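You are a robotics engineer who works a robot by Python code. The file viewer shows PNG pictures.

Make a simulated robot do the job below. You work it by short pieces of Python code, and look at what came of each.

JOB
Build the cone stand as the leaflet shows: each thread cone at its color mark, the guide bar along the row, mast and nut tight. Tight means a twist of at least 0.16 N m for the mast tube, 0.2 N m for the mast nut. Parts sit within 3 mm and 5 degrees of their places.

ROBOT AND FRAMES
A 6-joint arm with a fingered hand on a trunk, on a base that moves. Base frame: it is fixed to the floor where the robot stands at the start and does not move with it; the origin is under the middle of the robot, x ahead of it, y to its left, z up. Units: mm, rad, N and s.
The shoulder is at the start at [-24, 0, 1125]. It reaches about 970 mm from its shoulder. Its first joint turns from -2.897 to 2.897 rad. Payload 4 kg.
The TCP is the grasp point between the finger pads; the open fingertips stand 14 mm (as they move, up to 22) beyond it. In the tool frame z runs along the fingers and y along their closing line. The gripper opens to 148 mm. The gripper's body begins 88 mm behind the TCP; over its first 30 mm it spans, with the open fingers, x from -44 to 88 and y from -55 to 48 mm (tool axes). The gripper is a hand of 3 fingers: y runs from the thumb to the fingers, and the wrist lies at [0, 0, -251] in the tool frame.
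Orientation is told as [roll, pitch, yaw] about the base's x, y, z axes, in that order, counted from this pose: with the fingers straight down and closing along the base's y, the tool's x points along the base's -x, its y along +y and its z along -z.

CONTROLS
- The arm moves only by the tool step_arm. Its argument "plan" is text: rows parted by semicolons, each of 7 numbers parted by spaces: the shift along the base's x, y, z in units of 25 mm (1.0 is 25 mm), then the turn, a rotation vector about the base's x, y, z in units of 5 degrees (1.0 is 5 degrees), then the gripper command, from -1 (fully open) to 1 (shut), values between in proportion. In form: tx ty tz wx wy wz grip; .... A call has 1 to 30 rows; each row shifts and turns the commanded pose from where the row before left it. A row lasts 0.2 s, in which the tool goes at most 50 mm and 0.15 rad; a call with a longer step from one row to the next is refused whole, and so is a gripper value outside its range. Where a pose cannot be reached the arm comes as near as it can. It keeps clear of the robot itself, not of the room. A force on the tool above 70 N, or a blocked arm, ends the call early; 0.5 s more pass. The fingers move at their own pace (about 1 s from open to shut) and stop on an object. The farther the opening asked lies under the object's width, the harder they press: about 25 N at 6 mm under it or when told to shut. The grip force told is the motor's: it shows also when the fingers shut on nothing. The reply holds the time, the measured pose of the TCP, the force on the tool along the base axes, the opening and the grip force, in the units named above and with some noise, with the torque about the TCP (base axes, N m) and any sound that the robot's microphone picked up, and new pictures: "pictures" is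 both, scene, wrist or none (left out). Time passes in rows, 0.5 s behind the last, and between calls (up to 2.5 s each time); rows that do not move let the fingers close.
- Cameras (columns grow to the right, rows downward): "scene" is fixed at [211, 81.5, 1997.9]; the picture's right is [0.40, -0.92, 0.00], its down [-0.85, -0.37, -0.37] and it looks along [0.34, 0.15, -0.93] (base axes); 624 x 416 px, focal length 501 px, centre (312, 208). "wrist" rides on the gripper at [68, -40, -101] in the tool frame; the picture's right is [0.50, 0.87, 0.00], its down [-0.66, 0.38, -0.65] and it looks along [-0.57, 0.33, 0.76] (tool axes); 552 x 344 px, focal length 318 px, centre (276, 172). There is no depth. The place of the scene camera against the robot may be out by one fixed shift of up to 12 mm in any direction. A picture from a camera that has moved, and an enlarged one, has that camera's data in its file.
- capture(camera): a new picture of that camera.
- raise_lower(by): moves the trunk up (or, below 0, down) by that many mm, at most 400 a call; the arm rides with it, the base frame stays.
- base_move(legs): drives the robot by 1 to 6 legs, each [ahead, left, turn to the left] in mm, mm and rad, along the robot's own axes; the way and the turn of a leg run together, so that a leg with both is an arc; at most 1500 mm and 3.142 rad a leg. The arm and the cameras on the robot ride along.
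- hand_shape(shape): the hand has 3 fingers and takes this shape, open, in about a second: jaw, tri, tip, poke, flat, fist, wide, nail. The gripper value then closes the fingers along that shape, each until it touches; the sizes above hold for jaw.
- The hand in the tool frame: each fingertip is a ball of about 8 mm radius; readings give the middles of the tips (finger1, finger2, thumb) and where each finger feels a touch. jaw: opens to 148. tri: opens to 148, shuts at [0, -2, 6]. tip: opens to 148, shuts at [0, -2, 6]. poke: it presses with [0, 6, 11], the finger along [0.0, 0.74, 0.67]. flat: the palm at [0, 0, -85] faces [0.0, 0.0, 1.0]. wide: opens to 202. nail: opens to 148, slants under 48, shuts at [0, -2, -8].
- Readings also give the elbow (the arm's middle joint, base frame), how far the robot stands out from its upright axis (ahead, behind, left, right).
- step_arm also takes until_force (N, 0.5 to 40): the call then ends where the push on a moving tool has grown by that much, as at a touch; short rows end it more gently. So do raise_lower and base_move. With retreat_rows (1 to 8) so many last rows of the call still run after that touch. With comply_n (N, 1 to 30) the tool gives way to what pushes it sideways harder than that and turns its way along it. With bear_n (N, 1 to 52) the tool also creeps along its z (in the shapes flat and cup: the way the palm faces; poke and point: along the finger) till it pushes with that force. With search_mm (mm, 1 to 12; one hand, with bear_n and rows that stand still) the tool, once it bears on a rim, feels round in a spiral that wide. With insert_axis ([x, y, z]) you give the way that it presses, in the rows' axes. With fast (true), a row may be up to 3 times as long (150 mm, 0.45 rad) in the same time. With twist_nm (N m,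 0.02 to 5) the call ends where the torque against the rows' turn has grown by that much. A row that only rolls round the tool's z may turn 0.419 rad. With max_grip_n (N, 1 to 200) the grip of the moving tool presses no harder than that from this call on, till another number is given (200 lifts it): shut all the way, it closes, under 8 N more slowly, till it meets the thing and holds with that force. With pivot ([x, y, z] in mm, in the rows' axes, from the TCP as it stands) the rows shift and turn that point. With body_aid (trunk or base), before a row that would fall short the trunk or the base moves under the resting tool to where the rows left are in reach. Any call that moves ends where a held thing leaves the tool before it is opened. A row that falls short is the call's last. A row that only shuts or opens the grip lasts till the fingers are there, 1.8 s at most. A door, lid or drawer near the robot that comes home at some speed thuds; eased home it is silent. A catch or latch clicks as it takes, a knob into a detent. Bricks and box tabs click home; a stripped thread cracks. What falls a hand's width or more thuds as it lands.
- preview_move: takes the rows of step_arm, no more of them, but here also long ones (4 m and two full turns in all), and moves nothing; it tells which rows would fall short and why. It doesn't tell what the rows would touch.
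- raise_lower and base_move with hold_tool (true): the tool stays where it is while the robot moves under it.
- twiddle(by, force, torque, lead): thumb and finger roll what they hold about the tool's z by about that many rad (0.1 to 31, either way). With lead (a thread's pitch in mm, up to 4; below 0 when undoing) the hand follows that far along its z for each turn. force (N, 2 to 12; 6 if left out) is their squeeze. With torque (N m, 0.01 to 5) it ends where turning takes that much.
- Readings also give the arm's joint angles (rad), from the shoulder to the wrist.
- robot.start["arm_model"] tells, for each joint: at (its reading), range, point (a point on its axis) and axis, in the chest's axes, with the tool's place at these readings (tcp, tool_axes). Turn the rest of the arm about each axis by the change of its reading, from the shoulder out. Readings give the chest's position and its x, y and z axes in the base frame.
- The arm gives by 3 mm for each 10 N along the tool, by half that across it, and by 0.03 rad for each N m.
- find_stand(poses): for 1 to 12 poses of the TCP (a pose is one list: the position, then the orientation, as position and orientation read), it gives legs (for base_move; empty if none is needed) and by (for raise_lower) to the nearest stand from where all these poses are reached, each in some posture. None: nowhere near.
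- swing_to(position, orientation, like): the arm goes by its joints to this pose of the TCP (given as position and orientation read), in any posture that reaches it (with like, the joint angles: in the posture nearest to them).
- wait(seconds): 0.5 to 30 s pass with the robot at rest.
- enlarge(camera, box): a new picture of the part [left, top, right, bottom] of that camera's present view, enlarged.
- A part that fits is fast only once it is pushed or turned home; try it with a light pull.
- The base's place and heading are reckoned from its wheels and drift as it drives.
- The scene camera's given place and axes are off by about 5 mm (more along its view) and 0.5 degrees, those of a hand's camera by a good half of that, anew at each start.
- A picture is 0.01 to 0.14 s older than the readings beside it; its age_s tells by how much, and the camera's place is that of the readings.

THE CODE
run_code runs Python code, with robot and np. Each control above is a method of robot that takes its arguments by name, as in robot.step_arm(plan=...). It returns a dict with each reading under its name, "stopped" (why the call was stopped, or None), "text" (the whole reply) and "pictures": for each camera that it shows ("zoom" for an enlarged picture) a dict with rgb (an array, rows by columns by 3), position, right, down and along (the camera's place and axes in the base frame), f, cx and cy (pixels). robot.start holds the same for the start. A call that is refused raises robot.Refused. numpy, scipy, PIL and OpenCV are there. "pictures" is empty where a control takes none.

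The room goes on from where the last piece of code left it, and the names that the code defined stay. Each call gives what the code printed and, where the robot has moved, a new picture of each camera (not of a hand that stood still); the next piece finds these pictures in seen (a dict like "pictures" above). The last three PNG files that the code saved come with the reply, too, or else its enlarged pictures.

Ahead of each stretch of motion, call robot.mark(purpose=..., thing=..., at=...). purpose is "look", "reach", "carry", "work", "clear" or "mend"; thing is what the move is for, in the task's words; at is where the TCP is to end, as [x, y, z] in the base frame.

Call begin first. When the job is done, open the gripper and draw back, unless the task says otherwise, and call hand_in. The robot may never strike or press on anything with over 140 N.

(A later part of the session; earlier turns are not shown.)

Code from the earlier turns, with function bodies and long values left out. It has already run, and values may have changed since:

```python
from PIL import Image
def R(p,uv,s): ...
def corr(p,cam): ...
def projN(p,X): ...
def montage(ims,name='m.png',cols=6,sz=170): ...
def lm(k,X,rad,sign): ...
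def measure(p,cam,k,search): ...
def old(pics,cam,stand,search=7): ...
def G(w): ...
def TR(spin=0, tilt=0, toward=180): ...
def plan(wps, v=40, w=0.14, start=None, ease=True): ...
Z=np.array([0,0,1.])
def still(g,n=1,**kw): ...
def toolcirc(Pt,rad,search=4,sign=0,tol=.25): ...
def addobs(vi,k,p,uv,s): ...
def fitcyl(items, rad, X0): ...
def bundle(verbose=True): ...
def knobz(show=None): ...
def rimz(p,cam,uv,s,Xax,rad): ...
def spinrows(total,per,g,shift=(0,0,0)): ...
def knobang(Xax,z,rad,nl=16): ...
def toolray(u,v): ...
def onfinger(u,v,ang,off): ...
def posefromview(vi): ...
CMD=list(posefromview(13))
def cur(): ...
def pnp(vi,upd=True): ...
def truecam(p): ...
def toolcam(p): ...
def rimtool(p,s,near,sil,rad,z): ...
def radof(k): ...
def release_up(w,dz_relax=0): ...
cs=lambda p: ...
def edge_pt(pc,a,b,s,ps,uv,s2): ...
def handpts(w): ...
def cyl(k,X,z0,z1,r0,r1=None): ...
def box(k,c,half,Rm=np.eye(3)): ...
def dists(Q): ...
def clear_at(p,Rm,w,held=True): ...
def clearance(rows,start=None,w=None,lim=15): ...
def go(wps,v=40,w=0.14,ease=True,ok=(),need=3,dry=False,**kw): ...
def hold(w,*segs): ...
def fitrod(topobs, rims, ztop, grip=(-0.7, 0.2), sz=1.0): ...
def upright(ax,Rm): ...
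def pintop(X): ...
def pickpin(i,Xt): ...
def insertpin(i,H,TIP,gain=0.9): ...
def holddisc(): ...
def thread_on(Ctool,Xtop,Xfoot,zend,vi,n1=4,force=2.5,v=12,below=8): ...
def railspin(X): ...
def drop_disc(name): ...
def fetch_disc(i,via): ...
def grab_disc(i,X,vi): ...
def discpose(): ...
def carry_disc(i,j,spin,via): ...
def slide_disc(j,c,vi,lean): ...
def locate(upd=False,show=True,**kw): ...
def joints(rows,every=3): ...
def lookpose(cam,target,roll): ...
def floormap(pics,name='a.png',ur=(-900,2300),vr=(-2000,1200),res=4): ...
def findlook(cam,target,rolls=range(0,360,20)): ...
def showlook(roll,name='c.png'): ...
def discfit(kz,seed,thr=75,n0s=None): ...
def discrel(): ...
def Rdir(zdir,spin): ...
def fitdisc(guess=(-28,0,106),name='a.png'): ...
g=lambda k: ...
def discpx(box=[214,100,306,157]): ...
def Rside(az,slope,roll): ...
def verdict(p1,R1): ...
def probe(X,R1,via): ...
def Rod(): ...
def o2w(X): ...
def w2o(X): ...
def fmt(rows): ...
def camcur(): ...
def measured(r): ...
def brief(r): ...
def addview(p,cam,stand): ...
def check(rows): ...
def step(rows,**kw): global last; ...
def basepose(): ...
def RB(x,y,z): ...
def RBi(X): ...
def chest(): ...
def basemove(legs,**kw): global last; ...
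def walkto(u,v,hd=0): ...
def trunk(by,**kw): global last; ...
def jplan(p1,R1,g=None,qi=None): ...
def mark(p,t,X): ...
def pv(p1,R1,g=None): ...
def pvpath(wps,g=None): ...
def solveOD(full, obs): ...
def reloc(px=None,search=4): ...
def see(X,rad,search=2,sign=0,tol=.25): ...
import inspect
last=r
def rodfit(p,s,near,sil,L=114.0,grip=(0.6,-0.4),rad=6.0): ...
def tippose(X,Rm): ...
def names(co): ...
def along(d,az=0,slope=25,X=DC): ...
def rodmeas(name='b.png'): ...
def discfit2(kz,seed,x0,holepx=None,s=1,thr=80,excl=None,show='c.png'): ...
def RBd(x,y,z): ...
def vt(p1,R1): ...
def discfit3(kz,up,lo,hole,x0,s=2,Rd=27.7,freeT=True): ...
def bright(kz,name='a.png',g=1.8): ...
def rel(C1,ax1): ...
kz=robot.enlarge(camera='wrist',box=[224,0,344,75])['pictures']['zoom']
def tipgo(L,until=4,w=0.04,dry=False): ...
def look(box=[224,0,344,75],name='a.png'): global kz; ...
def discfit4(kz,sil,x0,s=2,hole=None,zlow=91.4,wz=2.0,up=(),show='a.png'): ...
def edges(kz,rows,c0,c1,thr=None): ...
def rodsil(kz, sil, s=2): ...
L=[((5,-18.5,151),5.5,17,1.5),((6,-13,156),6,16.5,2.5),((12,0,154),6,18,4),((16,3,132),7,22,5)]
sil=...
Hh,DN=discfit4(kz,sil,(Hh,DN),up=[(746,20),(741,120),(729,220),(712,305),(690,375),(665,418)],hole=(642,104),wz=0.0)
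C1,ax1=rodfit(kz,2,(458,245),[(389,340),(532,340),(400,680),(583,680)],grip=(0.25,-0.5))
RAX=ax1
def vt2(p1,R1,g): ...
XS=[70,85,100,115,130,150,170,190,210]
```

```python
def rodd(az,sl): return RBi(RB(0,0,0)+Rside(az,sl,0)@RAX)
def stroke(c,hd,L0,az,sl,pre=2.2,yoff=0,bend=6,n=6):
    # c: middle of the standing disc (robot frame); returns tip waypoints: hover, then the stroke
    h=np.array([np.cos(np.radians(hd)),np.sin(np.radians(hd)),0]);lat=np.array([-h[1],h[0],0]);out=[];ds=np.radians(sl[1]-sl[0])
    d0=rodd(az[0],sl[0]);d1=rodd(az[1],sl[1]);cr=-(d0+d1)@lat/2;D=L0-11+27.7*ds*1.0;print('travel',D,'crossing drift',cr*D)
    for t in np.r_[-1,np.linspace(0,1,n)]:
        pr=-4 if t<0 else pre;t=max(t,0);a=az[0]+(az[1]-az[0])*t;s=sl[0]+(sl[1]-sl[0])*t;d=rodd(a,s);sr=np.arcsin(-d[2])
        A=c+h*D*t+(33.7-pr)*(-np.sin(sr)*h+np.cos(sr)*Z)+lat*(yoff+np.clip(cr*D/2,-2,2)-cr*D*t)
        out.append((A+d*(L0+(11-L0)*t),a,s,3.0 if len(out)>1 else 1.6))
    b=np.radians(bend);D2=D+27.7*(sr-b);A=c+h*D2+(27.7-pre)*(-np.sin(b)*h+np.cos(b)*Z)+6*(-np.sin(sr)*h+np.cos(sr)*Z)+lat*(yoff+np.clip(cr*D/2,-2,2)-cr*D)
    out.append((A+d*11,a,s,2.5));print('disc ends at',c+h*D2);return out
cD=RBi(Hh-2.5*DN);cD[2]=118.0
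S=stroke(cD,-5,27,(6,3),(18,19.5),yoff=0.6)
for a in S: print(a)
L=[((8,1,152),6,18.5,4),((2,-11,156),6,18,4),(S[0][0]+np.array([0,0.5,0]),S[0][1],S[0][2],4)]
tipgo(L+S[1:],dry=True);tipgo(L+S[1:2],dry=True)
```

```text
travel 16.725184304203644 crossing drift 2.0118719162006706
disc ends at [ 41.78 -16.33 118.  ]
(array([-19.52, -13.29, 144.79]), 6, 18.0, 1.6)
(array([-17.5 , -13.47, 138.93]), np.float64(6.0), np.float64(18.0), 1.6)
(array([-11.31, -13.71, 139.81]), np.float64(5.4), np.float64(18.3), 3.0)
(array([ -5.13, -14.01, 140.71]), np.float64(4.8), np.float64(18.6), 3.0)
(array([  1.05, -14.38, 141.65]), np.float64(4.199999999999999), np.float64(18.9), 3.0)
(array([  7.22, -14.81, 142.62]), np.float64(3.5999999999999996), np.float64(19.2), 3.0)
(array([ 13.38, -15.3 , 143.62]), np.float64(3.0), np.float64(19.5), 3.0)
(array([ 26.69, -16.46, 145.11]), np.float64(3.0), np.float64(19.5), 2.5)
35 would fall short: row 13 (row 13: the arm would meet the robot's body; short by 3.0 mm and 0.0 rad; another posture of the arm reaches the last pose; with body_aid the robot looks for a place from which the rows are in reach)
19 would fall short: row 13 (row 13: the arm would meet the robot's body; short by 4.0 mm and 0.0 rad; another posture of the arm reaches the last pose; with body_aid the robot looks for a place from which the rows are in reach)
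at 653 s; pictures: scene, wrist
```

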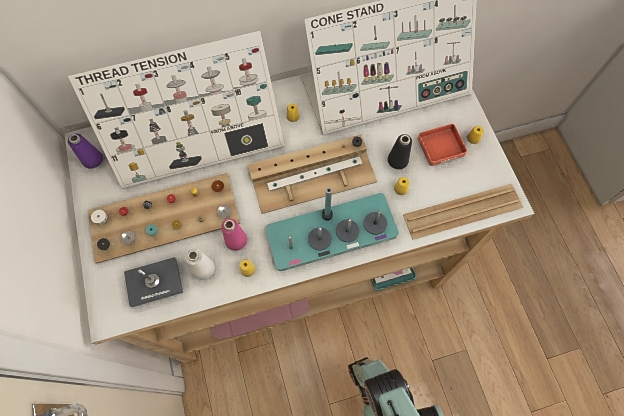

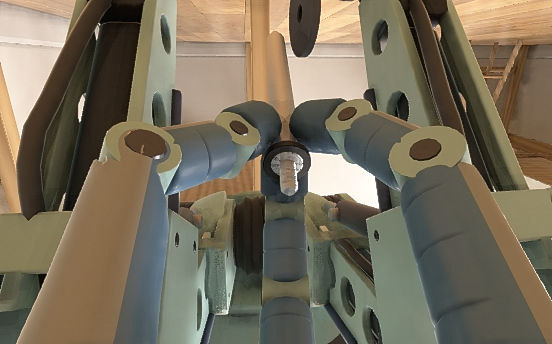

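```python
S=stroke(cD,-5,26,(8.5,4),(17.5,19.5),yoff=0.6)
L=[((10,1,148),7,19,4),((0,-9,153),8,17.5,4),(S[0][0],S[0][1],S[0][2],4)]
tipgo(L+S[1:2],dry=True)
mark('mend','fallen grey disc (roll it forward with the rod)',tippose(RB(*S[-1][0]),Rside(S[-1][1],S[-1][2],0)))
rows=plan([(tippose(RB(*X),Rside(a,s,0)),Rside(a,s,0),1,v) for X,a,s,v in L+S[1:]],w=0.04);t=check(rows[:30]);print(len(rows),t)
if 'every row' in t:
    r=tipgo(L+S[1:]);look()
```

```text
travel 15.966912405604859 crossing drift 2.3795904678371915
disc ends at [ 41.02 -16.26 118.  ]
16 every row is in reach
32 every row is in reach
32 rows; near: {}
t 659.8 uvz [313.3   51.19 189.69] ori [ 54.66 -55.29 153.37] F [-0.6  -0.41  0.2 ] M [0.005, 0.022, -0.01] w 7.9 ff 25.2 j7 2.073  
   > touch: [[5.5, 2.7, 5.0], [-3.7, 3.5, 5.4], [0.3, -6.1, 4.5]]
   > joints allow a turn about the tool's z of: [0.698, -0.175]
   cmd [312.14  52.29 189.34]
t 660.7 uvz [312.88  55.81 190.26] ori [ 54.66 -55.18 153.43] F [-0.22  0.05  0.3 ] M [-0.026, 0.047, -0.01] w 7.9 ff 25.0 j7 2.072  
   > touch: [[4.9, 3.2, 4.8], [-3.4, 3.5, 4.6], [0.0, -5.5, 5.8]]
   > joints allow a turn about the tool's z of: [0.873, -0.349]
   cmd [312.25  55.83 189.48]
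tip measured [ 25.74 -17.67 146.35] cmd [ 25.92 -16.76 145.11] dR 0.27
at 661 s; pictures: scene, wrist, a.png
```

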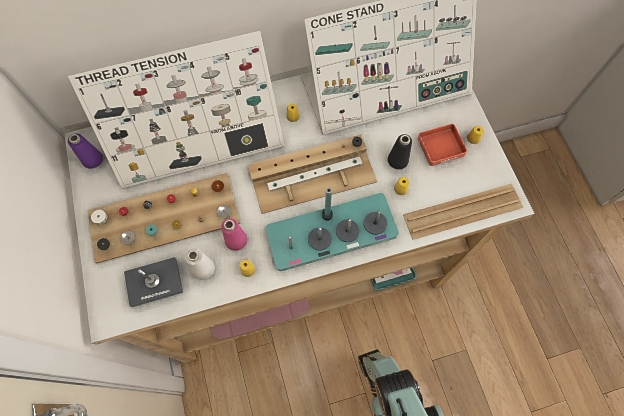

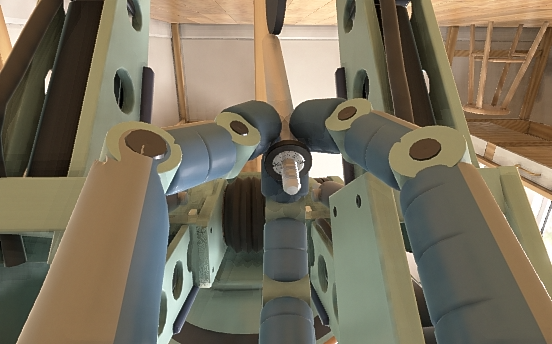

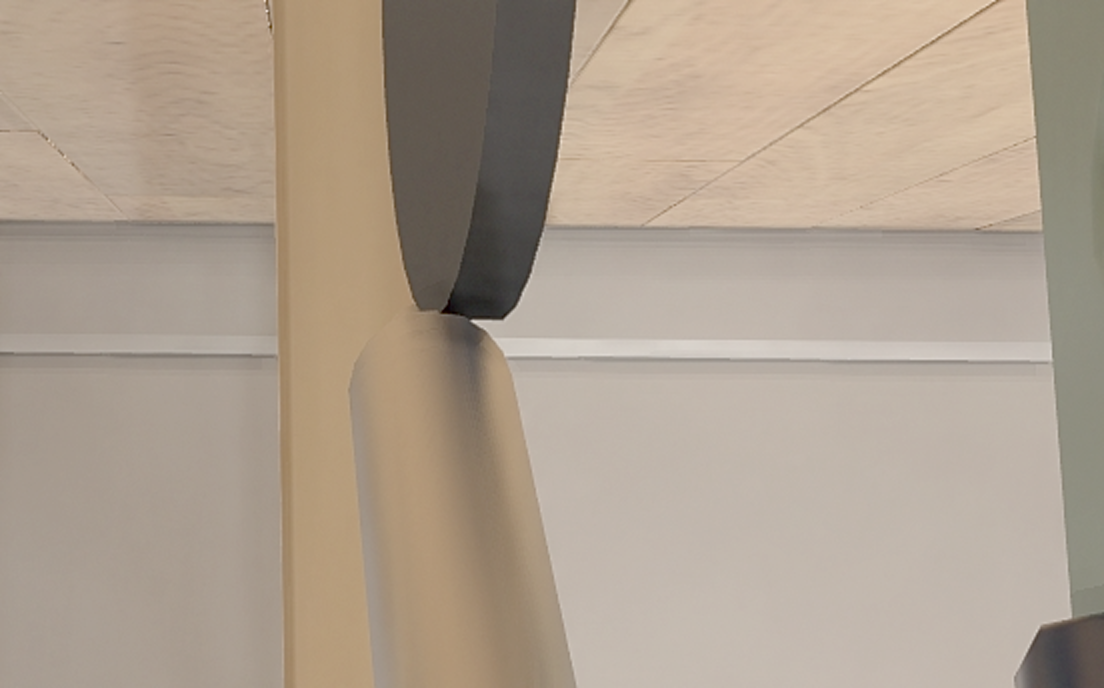

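```python
sil=[(382,2),(384,80),(389,160),(397,230),(408,282),(419,308),(480,320),(503,319),(516,308),(532,275),(547,222),(559,155),(569,78),(575,2)]
Hh,DN=discfit4(kz,sil,(Hh+RBd(22,-2,0),DN),up=[(497,2),(491,80),(482,160),(471,225),(458,275)],wz=1.0,zlow=90.5)
src=inspect.getsource(rodfit).replace("least_squares(f,[0,0,0,0,L])","least_squares(f,np.r_[grip,onz(pc,near[0]/s,near[1]/s,L)[:2]-6*pc['position'][:2]/np.linalg.norm(pc['position'][:2]),L])");exec(src)
C1,ax1=rodfit(kz,2,(434,313),[(349,420),(521,420),(373,680),(575,680)],grip=(0.25,-0.5));tp,d,e,w_=rel(C1,ax1)
p,Rm=cur();print('shoulder',RBi(p+Rm@C1),'mid',RBi(p+Rm@(C1-20*ax1)))
```

```text
hole [ 33.95 -13.7  117.16] n [ 0.1   1.   -0.01] top [ 33.97 -13.53 144.86] bottom [ 33.45 -18.85  89.49] res [-1.0, -0.2, 0.4, 0.9, 0.7, -0.2, 0.0, -0.7, -0.0, 0.7, 1.1, 0.5, -0.0, -1.6, -0.1, 0.3, 0.5, 0.2, -0.8, -1.0]
grip [ 0.32 -0.34  6.  ] shoulder [ -2.45  -7.11 113.7 ] tilt [-1.47 -3.59] res [-0.   0.3  0.3 -0.2 -0.1  0.1  0.2 -0.1]
tip [ 25.37 -13.2  146.47] rel hole: rear -2.0 down -30.5 height -0.5 alpha 5.0 deflection [-2.98 -2.44 -0.17]
shoulder [ 35.71 -13.22 150.22] mid [ 54.51 -13.25 157.05]
at 661 s; pictures: a.png
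```

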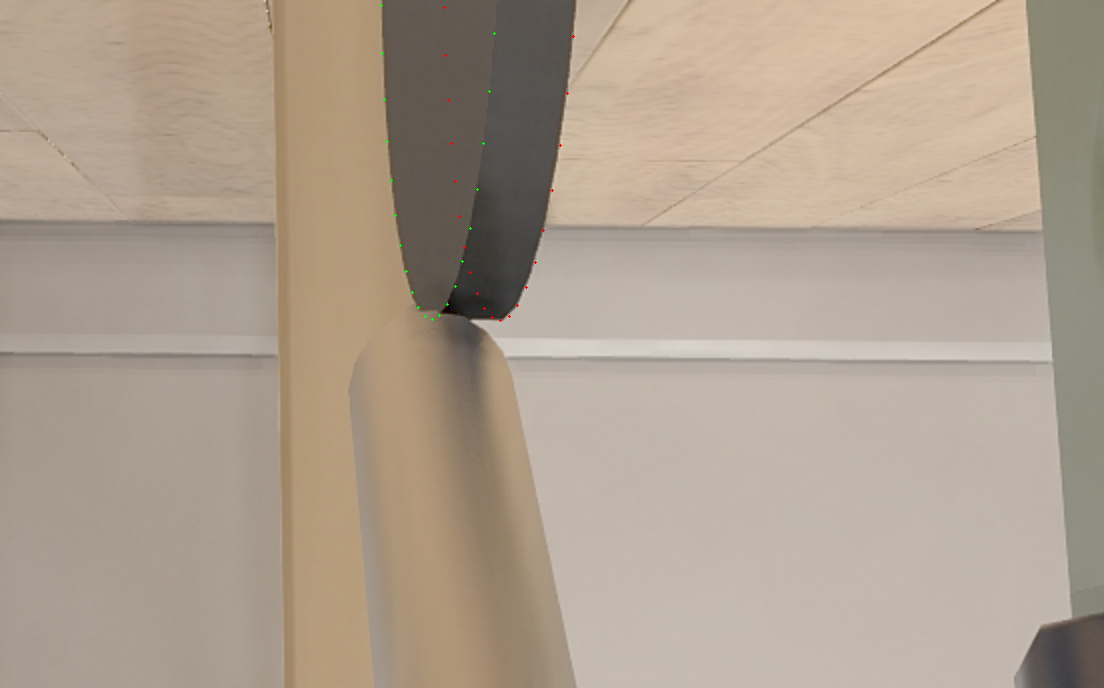

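```python
L=[((26,-15.5,151),4,19,2),((24,-7,154),5,19,3),((16,1,140),6,21,5),((4,-2,107),7,24,5),((3.8,-5.5,105.3),7,24,2),((3.8,-11.1,105.3),7,24,1.2),((4,-7,106),7,24,2)]
tipgo(L,dry=True)
mark('mend','fallen grey disc (steer it with the rod)',tippose(RB(*L[-1][0]),Rside(7,24,0)))
r=tipgo(L)
look([216,0,360,90])
```

```text
26 every row is in reach
26 rows; near: {}
t 666.5 uvz [296.76  29.76 159.73] ori [ 47.96 -52.65 161.97] F [ 0.56  0.05 -0.7 ] M [0.0, 0.0, 0.0] w 8.0 ff 24.7 j7 2.094  
   > touch: [[5.1, 2.8, 4.9], [-3.3, 3.0, 4.8], [0.5, -6.8, 4.8]]
   > joints allow a turn about the tool's z of: [0.524, -0.698]
   cmd [296.67  29.84 159.4 ]
tip measured [  4.07  -7.35 106.04] cmd [  4.  -7. 106.] dR 0.21
at 667 s; pictures: scene, wrist, a.png
```

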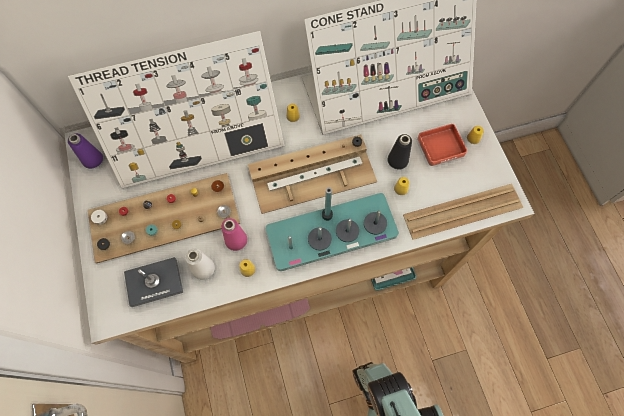

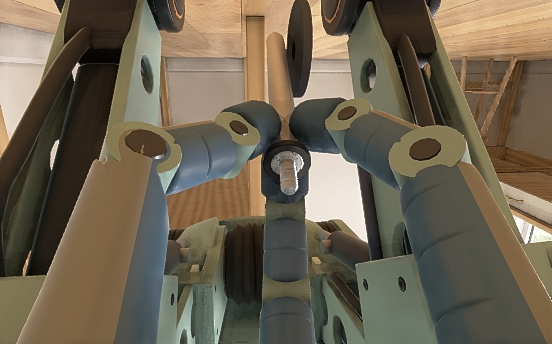

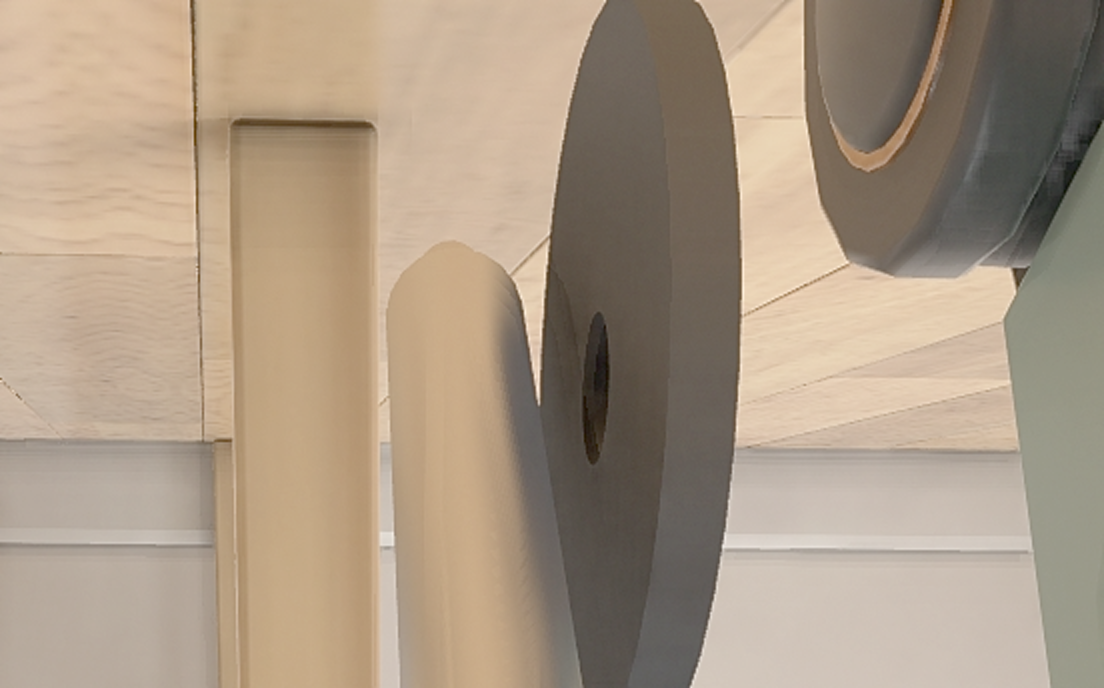

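```python
sil=[(607,2),(588,32),(571,85),(558,160),(548,250),(542,350),(698,2),(714,35),(728,100),(738,190),(742,290),(740,400),(731,510),(716,605),(695,680)]
Hh,DN=discfit4(kz,sil,(Hh,DN),up=[(640,2),(655,45),(666,130),(671,240),(670,350),(664,460),(652,570),(632,675)],hole=(596,388),wz=0.0)
C1,ax1=rodfit(kz,2,(455,248),[(387,340),(529,340),(400,680),(581,680)],grip=(0.25,-0.5));tp,d,e,w_=rel(C1,ax1)
TIP=C1+11*ax1;RAX=ax1
cD=RBi(Hh-2.5*DN);nR=RBi(RB(0,0,0)+DN);hd=-np.degrees(np.arctan2(nR[0],nR[1]));print(cD,hd)
```

```text
hole [ 34.6  -14.75 117.7 ] n [ 0.01  1.   -0.01] top [ 34.6  -14.51 145.4 ] bottom [ 34.54 -19.99  90.04] res [-2.2, 0.7, 2.1, 1.0, 0.1, -0.9, -1.0, -2.4, -3.3, -2.5, -1.2, 0.4, 1.5, 1.7, -0.0, 5.0, 4.1, 1.4, -0.2, -0.9, -0.9, -0.6, 0.4, -0.1, -0.4, -0.0]
grip [ 0.16 -0.41  6.  ] shoulder [ -0.1   -4.95 113.95] tilt [-0.13 -2.41] res [ 0.  -0.1 -0.1 -0.3 -0.3 -0.1  0.1  0.1]
tip [  3.77  -6.8  106.23] rel hole: rear 32.8 down -2.8 height 7.7 alpha 4.6 deflection [-0.37 -0.05  0.09]
[ 34.57 -17.25 117.72] -0.6570305888440225
at 667 s; pictures: a.png
```

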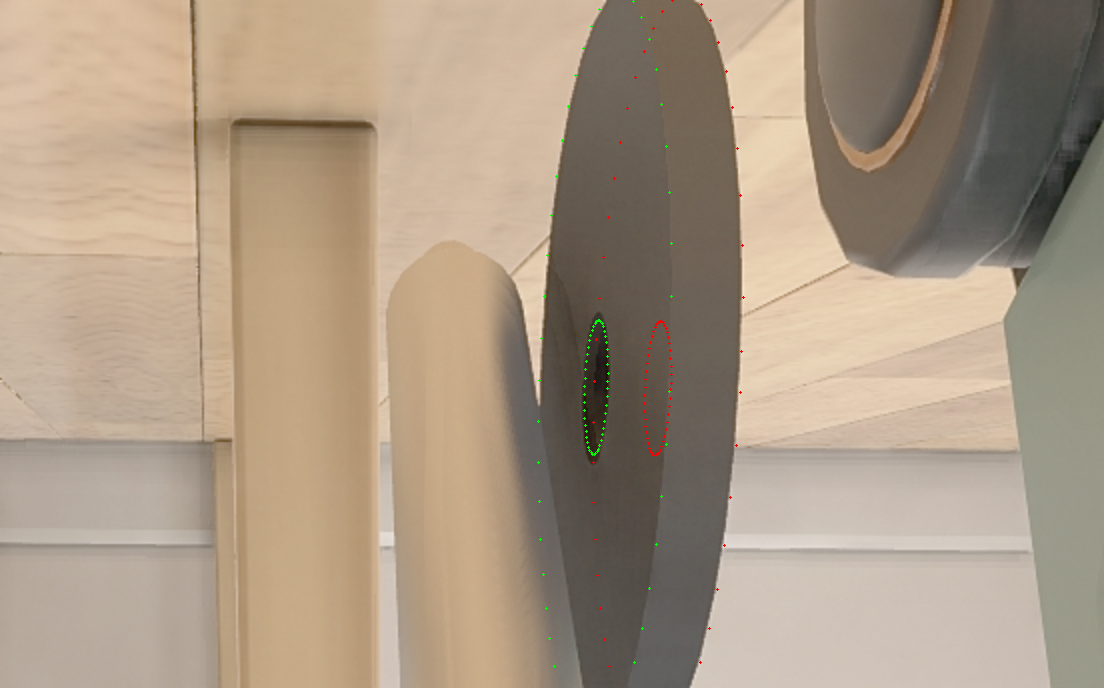

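```python
def dostroke(pre_wps,S,box=[224,0,344,75]):
    L=pre_wps+[(S[0][0],S[0][1],S[0][2],4.5)]+S[1:]
    wps=[(tippose(RB(*X),Rside(a,s,0)),Rside(a,s,0),1,v) for X,a,s,v in L]
    t=pvpath([(a[0],a[1]) for a in wps],1);print(t)
    if 'every row' not in t: return
    mark('mend','fallen grey disc (roll it forward with the rod)',wps[-1][0])
    n=len(pre_wps)+2
    r=tipgo(L[:n]);
    if r['stopped']: return
    r=tipgo(L[n:]);look(box)
S=stroke(cD,hd,38,(7,0.5),(19,21),yoff=1.3,pre=2.6)
for a in S: print(a)
dostroke([((4,-3,125),7,22,5),((0,-4,147),7,19.5,5),((-6,-13,150),7,19,4)],S)
```

```text
travel 27.96691240560486 crossing drift 0.9615663430184976
disc ends at [ 70.3  -17.66 117.72]
(array([-13.92, -18.25, 140.1 ]), 7.0, 19, 1.6)
(array([-11.65, -18.27, 133.9 ]), np.float64(7.0), np.float64(19.0), 1.6)
(array([ -1.18, -17.41, 135.46]), np.float64(5.7), np.float64(19.4), 3.0)
(array([  9.3 , -16.78, 137.1 ]), np.float64(4.4), np.float64(19.8), 3.0)
(array([ 19.77, -16.39, 138.8 ]), np.float64(3.0999999999999996), np.float64(20.2), 3.0)
(array([ 30.23, -16.22, 140.57]), np.float64(1.7999999999999998), np.float64(20.6), 3.0)
(array([ 40.67, -16.29, 142.41]), np.float64(0.5), np.float64(21.0), 3.0)
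(array([ 55.24, -16.46, 144.11]), np.float64(0.5), np.float64(21.0), 2.5)
every row is in reach
18 rows; near: {}
t 669.5 uvz [306.11  19.71 189.35] ori [ 54.95 -55.41 156.18] F [-0.14 -0.01 -0.6 ] M [0.018, 0.037, 0.0] w 8.5 ff 24.7 j7 2.087  
   > touch: [[5.6, 2.5, 5.3], [-3.6, 3.3, 5.7], [-0.2, -6.1, 5.2]]
   > out of reach, approached as far as the arm can: row 12 (row 12: the arm would meet the robot's body; short by 3.0 mm and 0.0 rad)
   > joints allow a turn about the tool's z of: [0.0, 0.0]
   cmd [307.56  18.52 177.01]
tip measured [-10.43 -16.96 146.16] cmd [-11.65 -18.27 133.9 ] dR 0.29
25 rows; near: {}
t 675.0 uvz [317.73  85.34 203.37] ori [ 52.31 -54.43 151.88] F [ 0.76  0.28 -0.1 ] M [0.027, 0.017, -0.02] w 8.0 ff 24.8 j7 2.066  
   > touch: [[5.0, 3.4, 5.3], [-4.0, 3.5, 4.8], [0.4, -6.0, 5.2]]
   > joints allow a turn about the tool's z of: [0.873, -5.061]
   cmd [319.5   84.09 191.29]
tip measured [ 56.35 -15.07 156.48] cmd [ 55.24 -16.46 144.11] dR 0.29
at 675 s; pictures: scene, wrist, a.png
```

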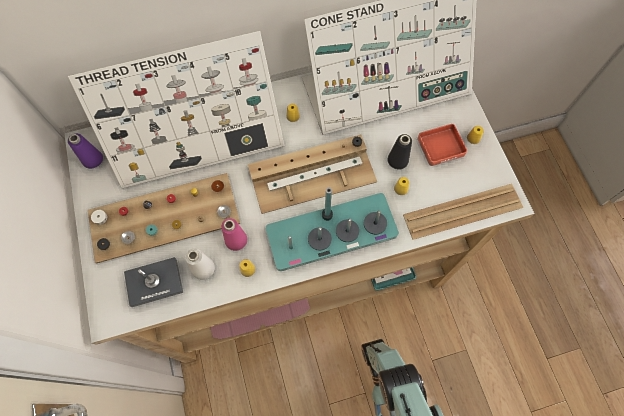

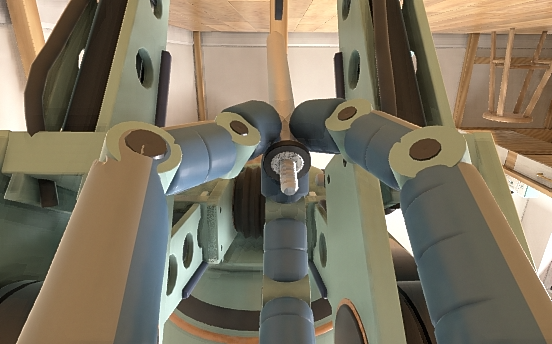

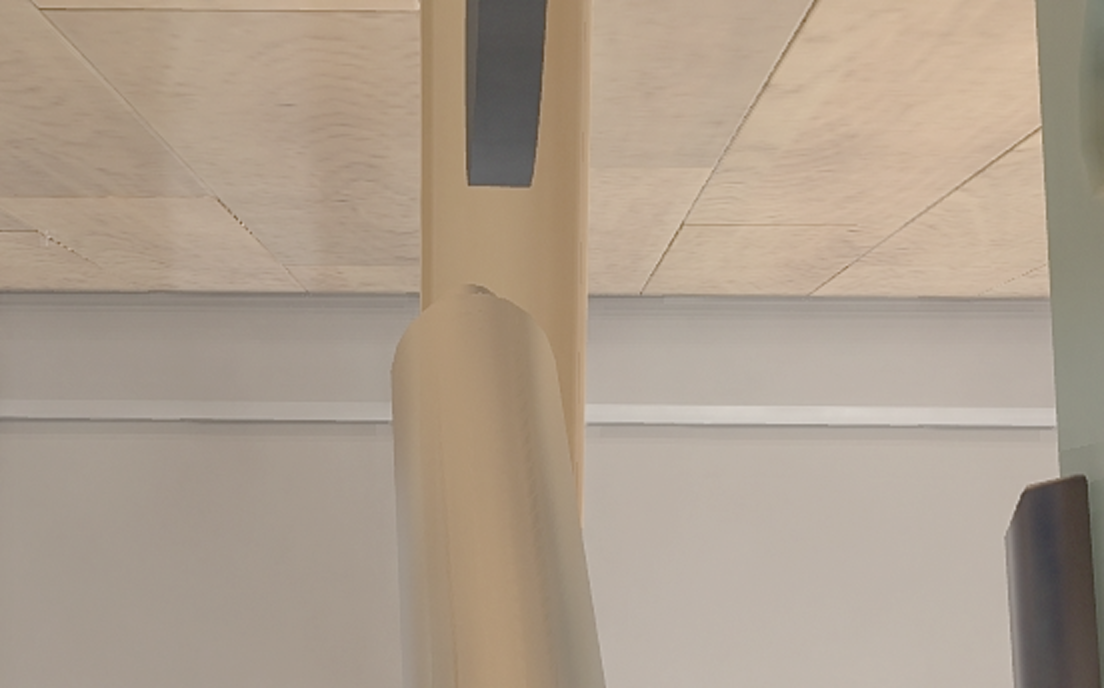

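```python
_step0=step
def step(rows,**kw):
    r=_step0(rows,**kw)
    if 'out of reach' in r['text']:
        CMD[:]=measured(r);r['stopped']=r['stopped'] or 'fell short';print('FELL SHORT, CMD reset')
    return r
pa=measured(last);off=pa[0]-CMD[0];print(RBi(RB(0,0,0)+off));CMD[0]=CMD[0]+RBd(1.2,1.5,12.2)
H2,N2=discfit4(kz,[(466,2),(465,60),(466,130),(468,184),(500,186),(531,186),(538,140),(543,70),(547,2)],(Hh,DN),wz=0.0,show=None)
pc=corr(truecam(kz),'wrist');o,dd=R(pc,(500,186),2);nx=RBd(1,0,0);tt=((RB(34,0,0)-o)@nx)/(dd@nx);print('top',RBi(o+dd*tt))
cD=np.array([34.6,RBi(o+dd*tt)[1],RBi(o+dd*tt)[2]-27.7])
S=stroke(cD,hd,36,(8,0.5),(18.5,21),yoff=1.3,pre=2.6)
pre=[((25,-12,154),4,20,5),((0,-15,146.5),7.5,18.5,5)]
L=pre+[(S[0][0],S[0][1],S[0][2],4.5)]+S[1:2];print(L);tipgo(L,dry=True)
Image.fromarray(np.asarray(kz['rgb'])[::4,::4]).save('a.png')
```

```text
[ 1.24  1.77 12.08]
hole [ 36.15 -15.55 116.69] n [ 0.02  1.   -0.01] top [ 36.16 -15.14 144.39] bottom [ 36.06 -20.96  89.07] res [-0.3, 0.6, -0.2, -0.1, -0.0, 0.1, 0.1, -0.1, 0.0, -0.0]
top [ 34.   -17.64 144.35]
travel 26.208640507006074 crossing drift 1.1206597898961221
disc ends at [ 68.57 -18.03 116.65]
[((25, -12, 154), 4, 20, 5), ((0, -15, 146.5), 7.5, 18.5, 5), (array([-11.75, -19.01, 140.13]), 8.0, 18.5, 4.5), (array([ -9.54, -19.03, 133.91]), np.float64(8.0), np.float64(18.5), 1.6)]
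21 every row is in reach
at 675 s; pictures: scene, wrist, a.png
```

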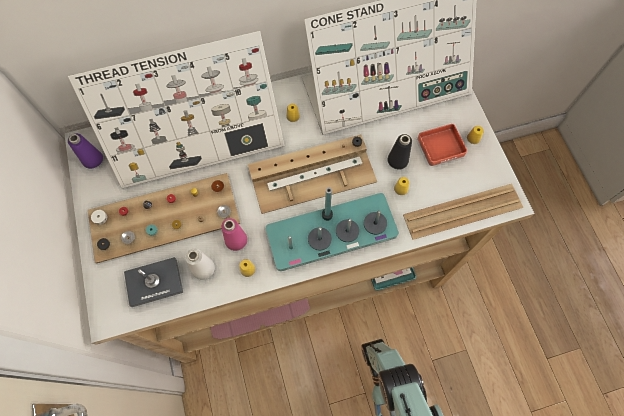

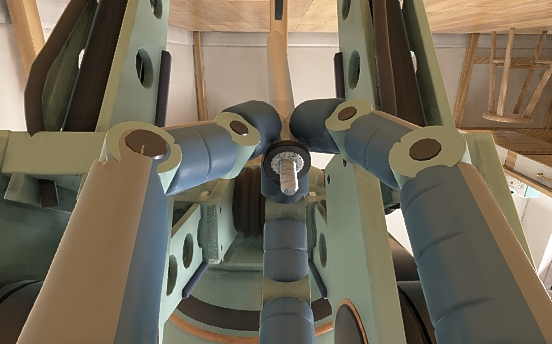

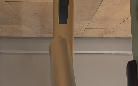

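```python
dostroke(pre,S)
```

```text
every row is in reach
21 rows; near: {}
t 679.7 uvz [305.27  20.88 176.97] ori [ 55.69 -55.52 156.41] F [0.28 0.03 0.4 ] M [-0.042, -0.004, 0.0] w 8.0 ff 25.4 j7 2.089  
   > touch: [[4.6, 3.1, 4.9], [-4.1, 3.2, 5.2], [0.2, -7.7, 5.3]]
   > joints allow a turn about the tool's z of: [0.349, -0.175]
   cmd [306.24  20.82 175.99]
tip measured [ -9.35 -18.39 134.58] cmd [ -9.54 -19.03 133.91] dR 0.23
24 rows; near: {}
t 685.1 uvz [320.15  82.18 192.14] ori [ 52.14 -54.32 152.28] F [0.54 0.33 0.  ] M [0.027, 0.017, 0.01] w 8.4 ff 25.0 j7 2.065  
   > touch: [[4.7, 2.6, 4.9], [-4.6, 3.4, 5.2], [0.0, -5.7, 4.9]]
   > joints allow a turn about the tool's z of: [0.873, -5.061]
   cmd [319.93  82.36 190.22]
tip measured [ 53.38 -18.05 144.8 ] cmd [ 53.51 -16.91 143.05] dR 0.48
at 685 s; pictures: scene, wrist, a.png
```

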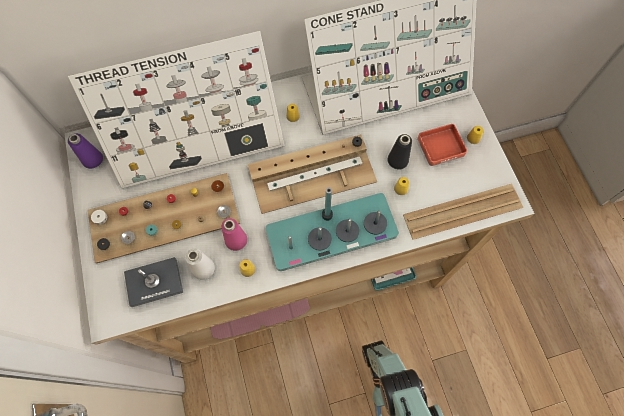

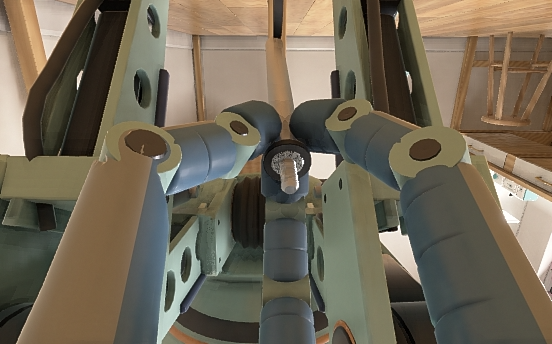

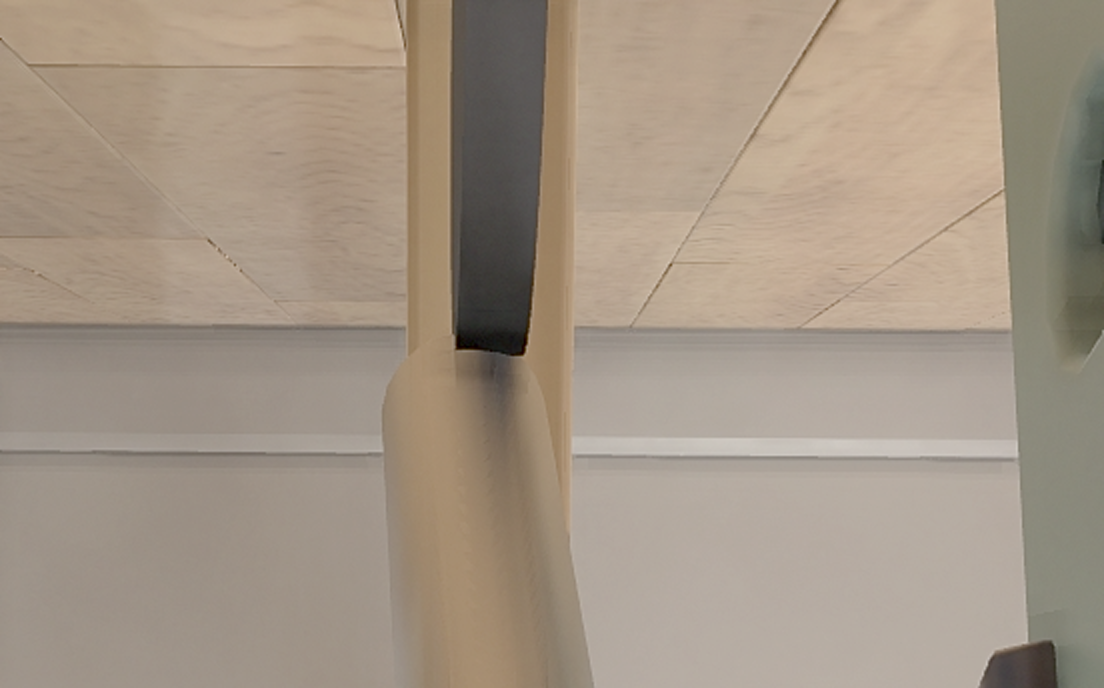

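```python
L=[((53,-16.7,151),1,21,2),((27,-14.5,144.5),4,20.5,4)]
tipgo(L,dry=True)
mark('mend','fallen grey disc (roll it forward with the rod)',tippose(RB(*L[-1][0]),Rside(4,20.5,0)))
r=tipgo(L);look()
```

```text
13 every row is in reach
13 rows; near: {}
t 688.3 uvz [311.37  55.31 190.73] ori [ 53.34 -54.37 154.4 ] F [ 0.01 -0.14 -0.6 ] M [0.014, 0.001, 0.01] w 8.5 ff 24.6 j7 2.08  
   > touch: [[5.5, 3.1, 5.1], [-4.8, 2.1, 5.1], [0.0, -5.8, 4.6]]
   > joints allow a turn about the tool's z of: [0.873, -0.524]
   cmd [310.25  56.33 190.66]
tip measured [ 25.91 -15.86 144.78] cmd [ 27.  -14.5 144.5] dR 0.28
at 688 s; pictures: scene, wrist, a.png
```

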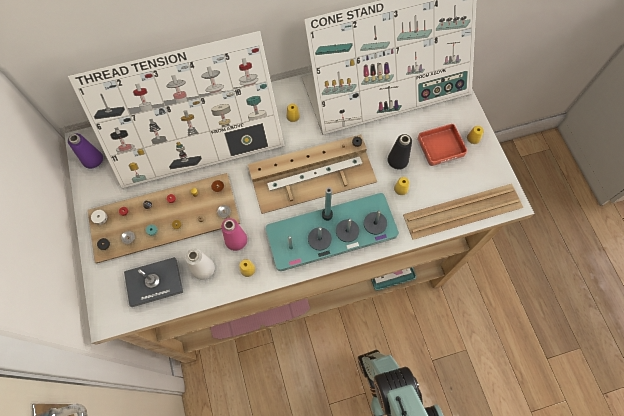

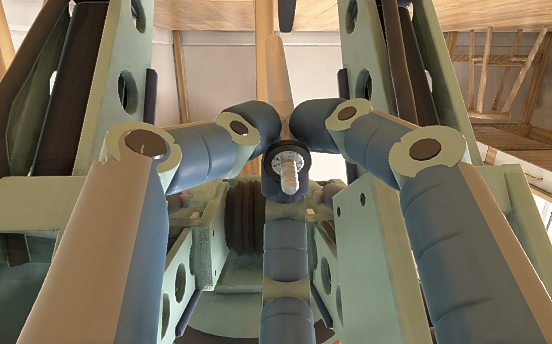

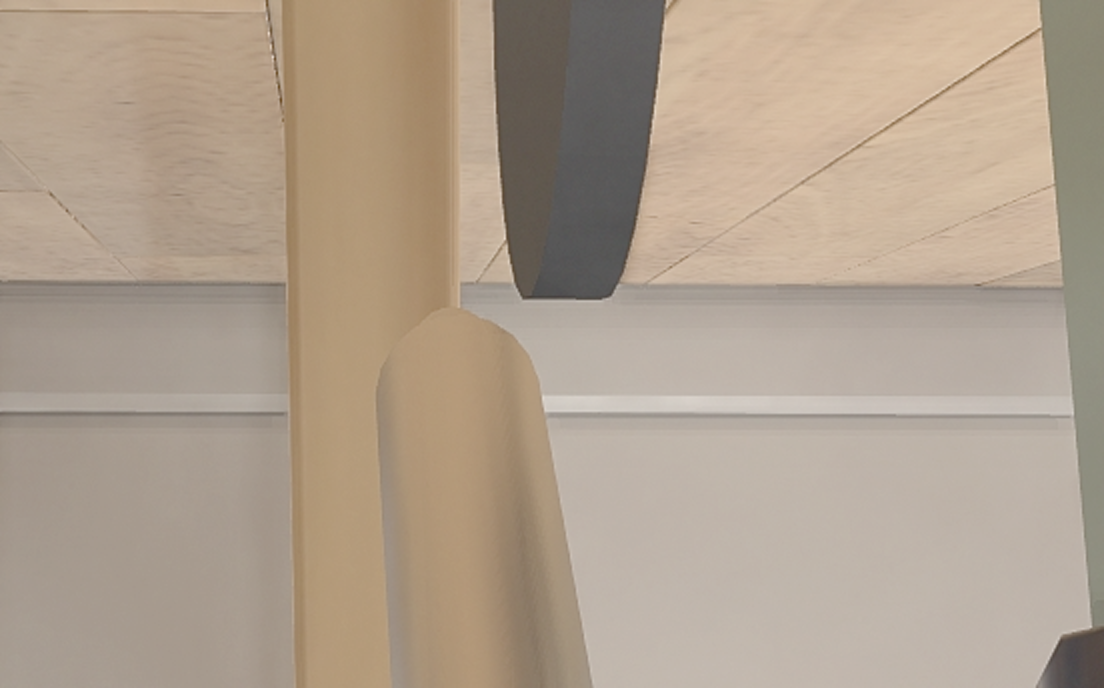

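```python
sil=[(494,2),(495,75),(499,155),(506,225),(514,272),(523,297),(565,299),(607,299),(620,281),(634,238),(648,165),(659,85),(666,2)]
Hh,DN=discfit4(kz,sil,(Hh+RBd(33,0,0),DN),up=[(573,2),(567,85),(559,165),(549,235),(539,280)],wz=1.0,zlow=89.3)
C1,ax1=rodfit(kz,2,(460,317),[(376,420),(546,420),(391,680),(592,680)],grip=(0.25,-0.5));tp,d,e,w_=rel(C1,ax1)
cD=RBi(Hh-2.5*DN);nR=RBi(RB(0,0,0)+DN);hd=-np.degrees(np.arctan2(nR[0],nR[1]));print(cD,hd)
```

```text
hole [ 66.48 -15.67 116.77] n [0.01 1.   0.  ] top [ 66.48 -15.72 144.47] bottom [ 66.43 -20.62  89.06] res [-0.7, 0.4, 0.6, -0.1, -0.5, 0.2, -0.0, 0.1, -0.8, 0.1, 0.4, 0.8, -0.6, -0.2, 0.0, -0.0, -0.1, 0.3, -0.2]
grip [ 0.31 -0.41  6.  ] shoulder [ -1.76  -5.23 113.85] tilt [-1.1  -2.56] res [-0.   0.1  0.1 -0.  -0.   0.1  0.1 -0. ]
tip [ 26.51 -13.34 145.9 ] rel hole: rear 27.1 down -41.4 height 1.9 alpha 1.6 deflection [-1.85 -0.31 -0.11]
[ 66.45 -18.17 116.76] -0.645088880584739
at 688 s; pictures: a.png
```

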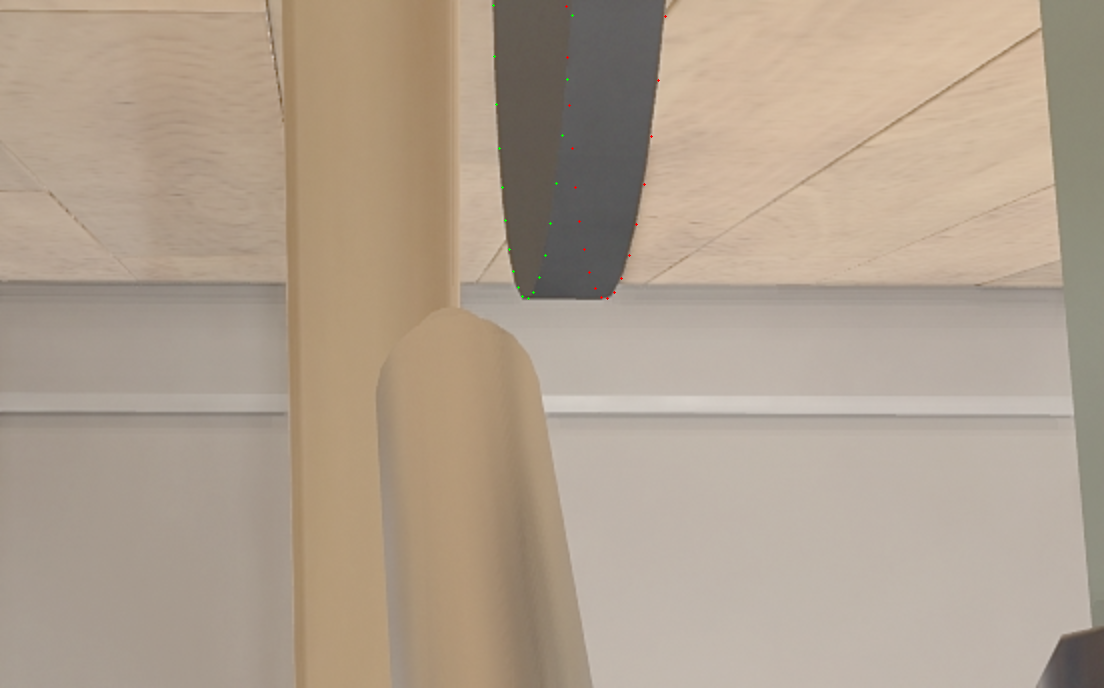

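```python
TIP=C1+11*ax1+np.array([0.4,0.2,0]);RAX=TIP-np.array([.3,-.4,6]);RAX/=np.linalg.norm(RAX)
S=stroke(cD,hd,33,(1,1),(20,23),yoff=0.8,pre=2.6)
for a in S: print(a)
print(pvpath([(tippose(RB(*X),Rside(a,s,0)),Rside(a,s,0)) for X,a,s,v in S],1))
tipgo([(S[0][0],S[0][1],S[0][2],3)]+S[1:2],dry=True)
dostroke([],S)
```

```text
travel 23.450368608407288 crossing drift -0.4367056778434091
disc ends at [ 98.32 -18.53 116.76]
(array([ 22.4 , -16.49, 140.59]), 1, 20, 1.6)
(array([ 24.7 , -16.51, 134.4 ]), np.float64(1.0), np.float64(20.0), 1.6)
(array([ 33.32, -16.6 , 135.54]), np.float64(1.0), np.float64(20.6), 3.0)
(array([ 41.9 , -16.69, 136.76]), np.float64(1.0), np.float64(21.2), 3.0)
(array([ 50.46, -16.78, 138.07]), np.float64(1.0), np.float64(21.8), 3.0)
(array([ 58.98, -16.86, 139.46]), np.float64(1.0), np.float64(22.4), 3.0)
(array([ 67.47, -16.95, 140.93]), np.float64(1.0), np.float64(23.0), 3.0)
(array([ 83.24, -17.13, 142.86]), np.float64(1.0), np.float64(23.0), 2.5)
every row is in reach
9 every row is in reach
every row is in reach
8 rows; near: {}
t 690.4 uvz [318.87  54.05 179.32] ori [ 53.8  -54.89 151.31] F [-0.93  0.13  0.  ] M [0.013, 0.015, -0.02] w 8.5 ff 17.6 j7 2.066  
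   > touch: [[4.6, 3.4, 5.0], [-4.1, 2.7, 4.8], [0.0, -6.3, 5.6]]
   > joints allow a turn about the tool's z of: [0.873, -0.349]
   cmd [319.14  54.72 178.38]
tip measured [ 23.97 -16.57 135.48] cmd [ 24.7  -16.51 134.4 ] dR 0.17
22 rows; near: {}
t 695.3 uvz [319.05 110.96 193.46] ori [ 50.13 -53.23 154.23] F [0.91 0.15 0.5 ] M [0.005, 0.022, -0.01] w 8.2 ff 17.7 j7 2.065  
   > touch: [[4.4, 2.5, 6.3], [-5.1, 2.6, 5.7], [0.2, -7.1, 4.5]]
   > joints allow a turn about the tool's z of: [0.873, -5.061]
   cmd [320.18 110.78 192.9 ]
tip measured [ 83.09 -16.31 144.14] cmd [ 83.24 -17.13 142.86] dR 0.4
at 695 s; pictures: scene, wrist, a.png
```

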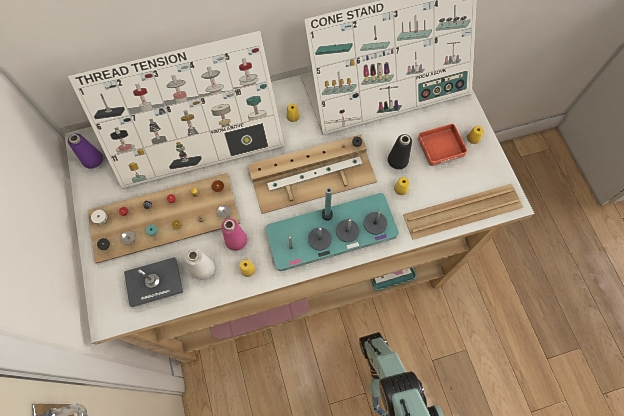

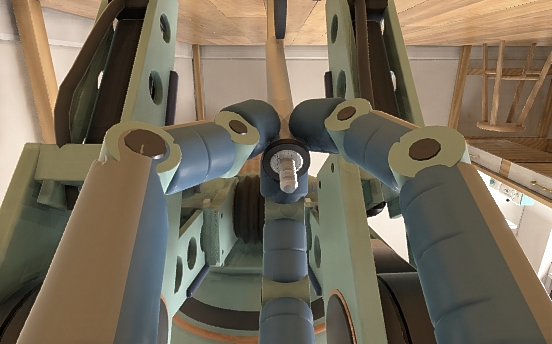

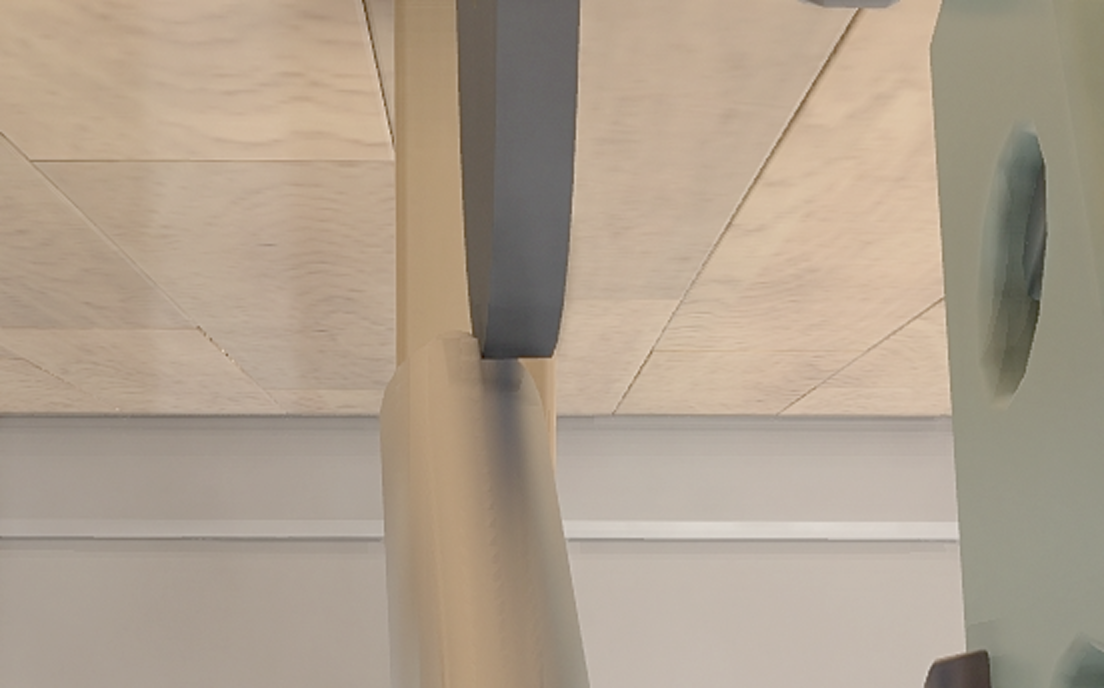

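```python
L=[((83,-17,151),1,23,2),((40,-16,137),2,22.5,5)]
tipgo(L,dry=True)
mark('mend','fallen grey disc (roll it forward with the rod)',tippose(RB(*L[-1][0]),Rside(2,22.5,0)))
r=tipgo(L);look()
```

```text
15 every row is in reach
15 rows; near: {}
t 699.1 uvz [317.19  67.39 187.43] ori [ 50.53 -53.63 154.69] F [-0.42 -0.04 -0.4 ] M [0.001, -0.014, -0.03] w 7.7 ff 18.1 j7 2.07  
   > touch: [[5.2, 2.5, 5.7], [-5.4, 3.1, 5.1], [-0.1, -7.1, 5.4]]
   > joints allow a turn about the tool's z of: [0.873, -5.061]
   cmd [316.75  68.05 186.04]
tip measured [ 39.09 -16.68 138.98] cmd [ 40. -16. 137.] dR 0.31
at 699 s; pictures: scene, wrist, a.png
```

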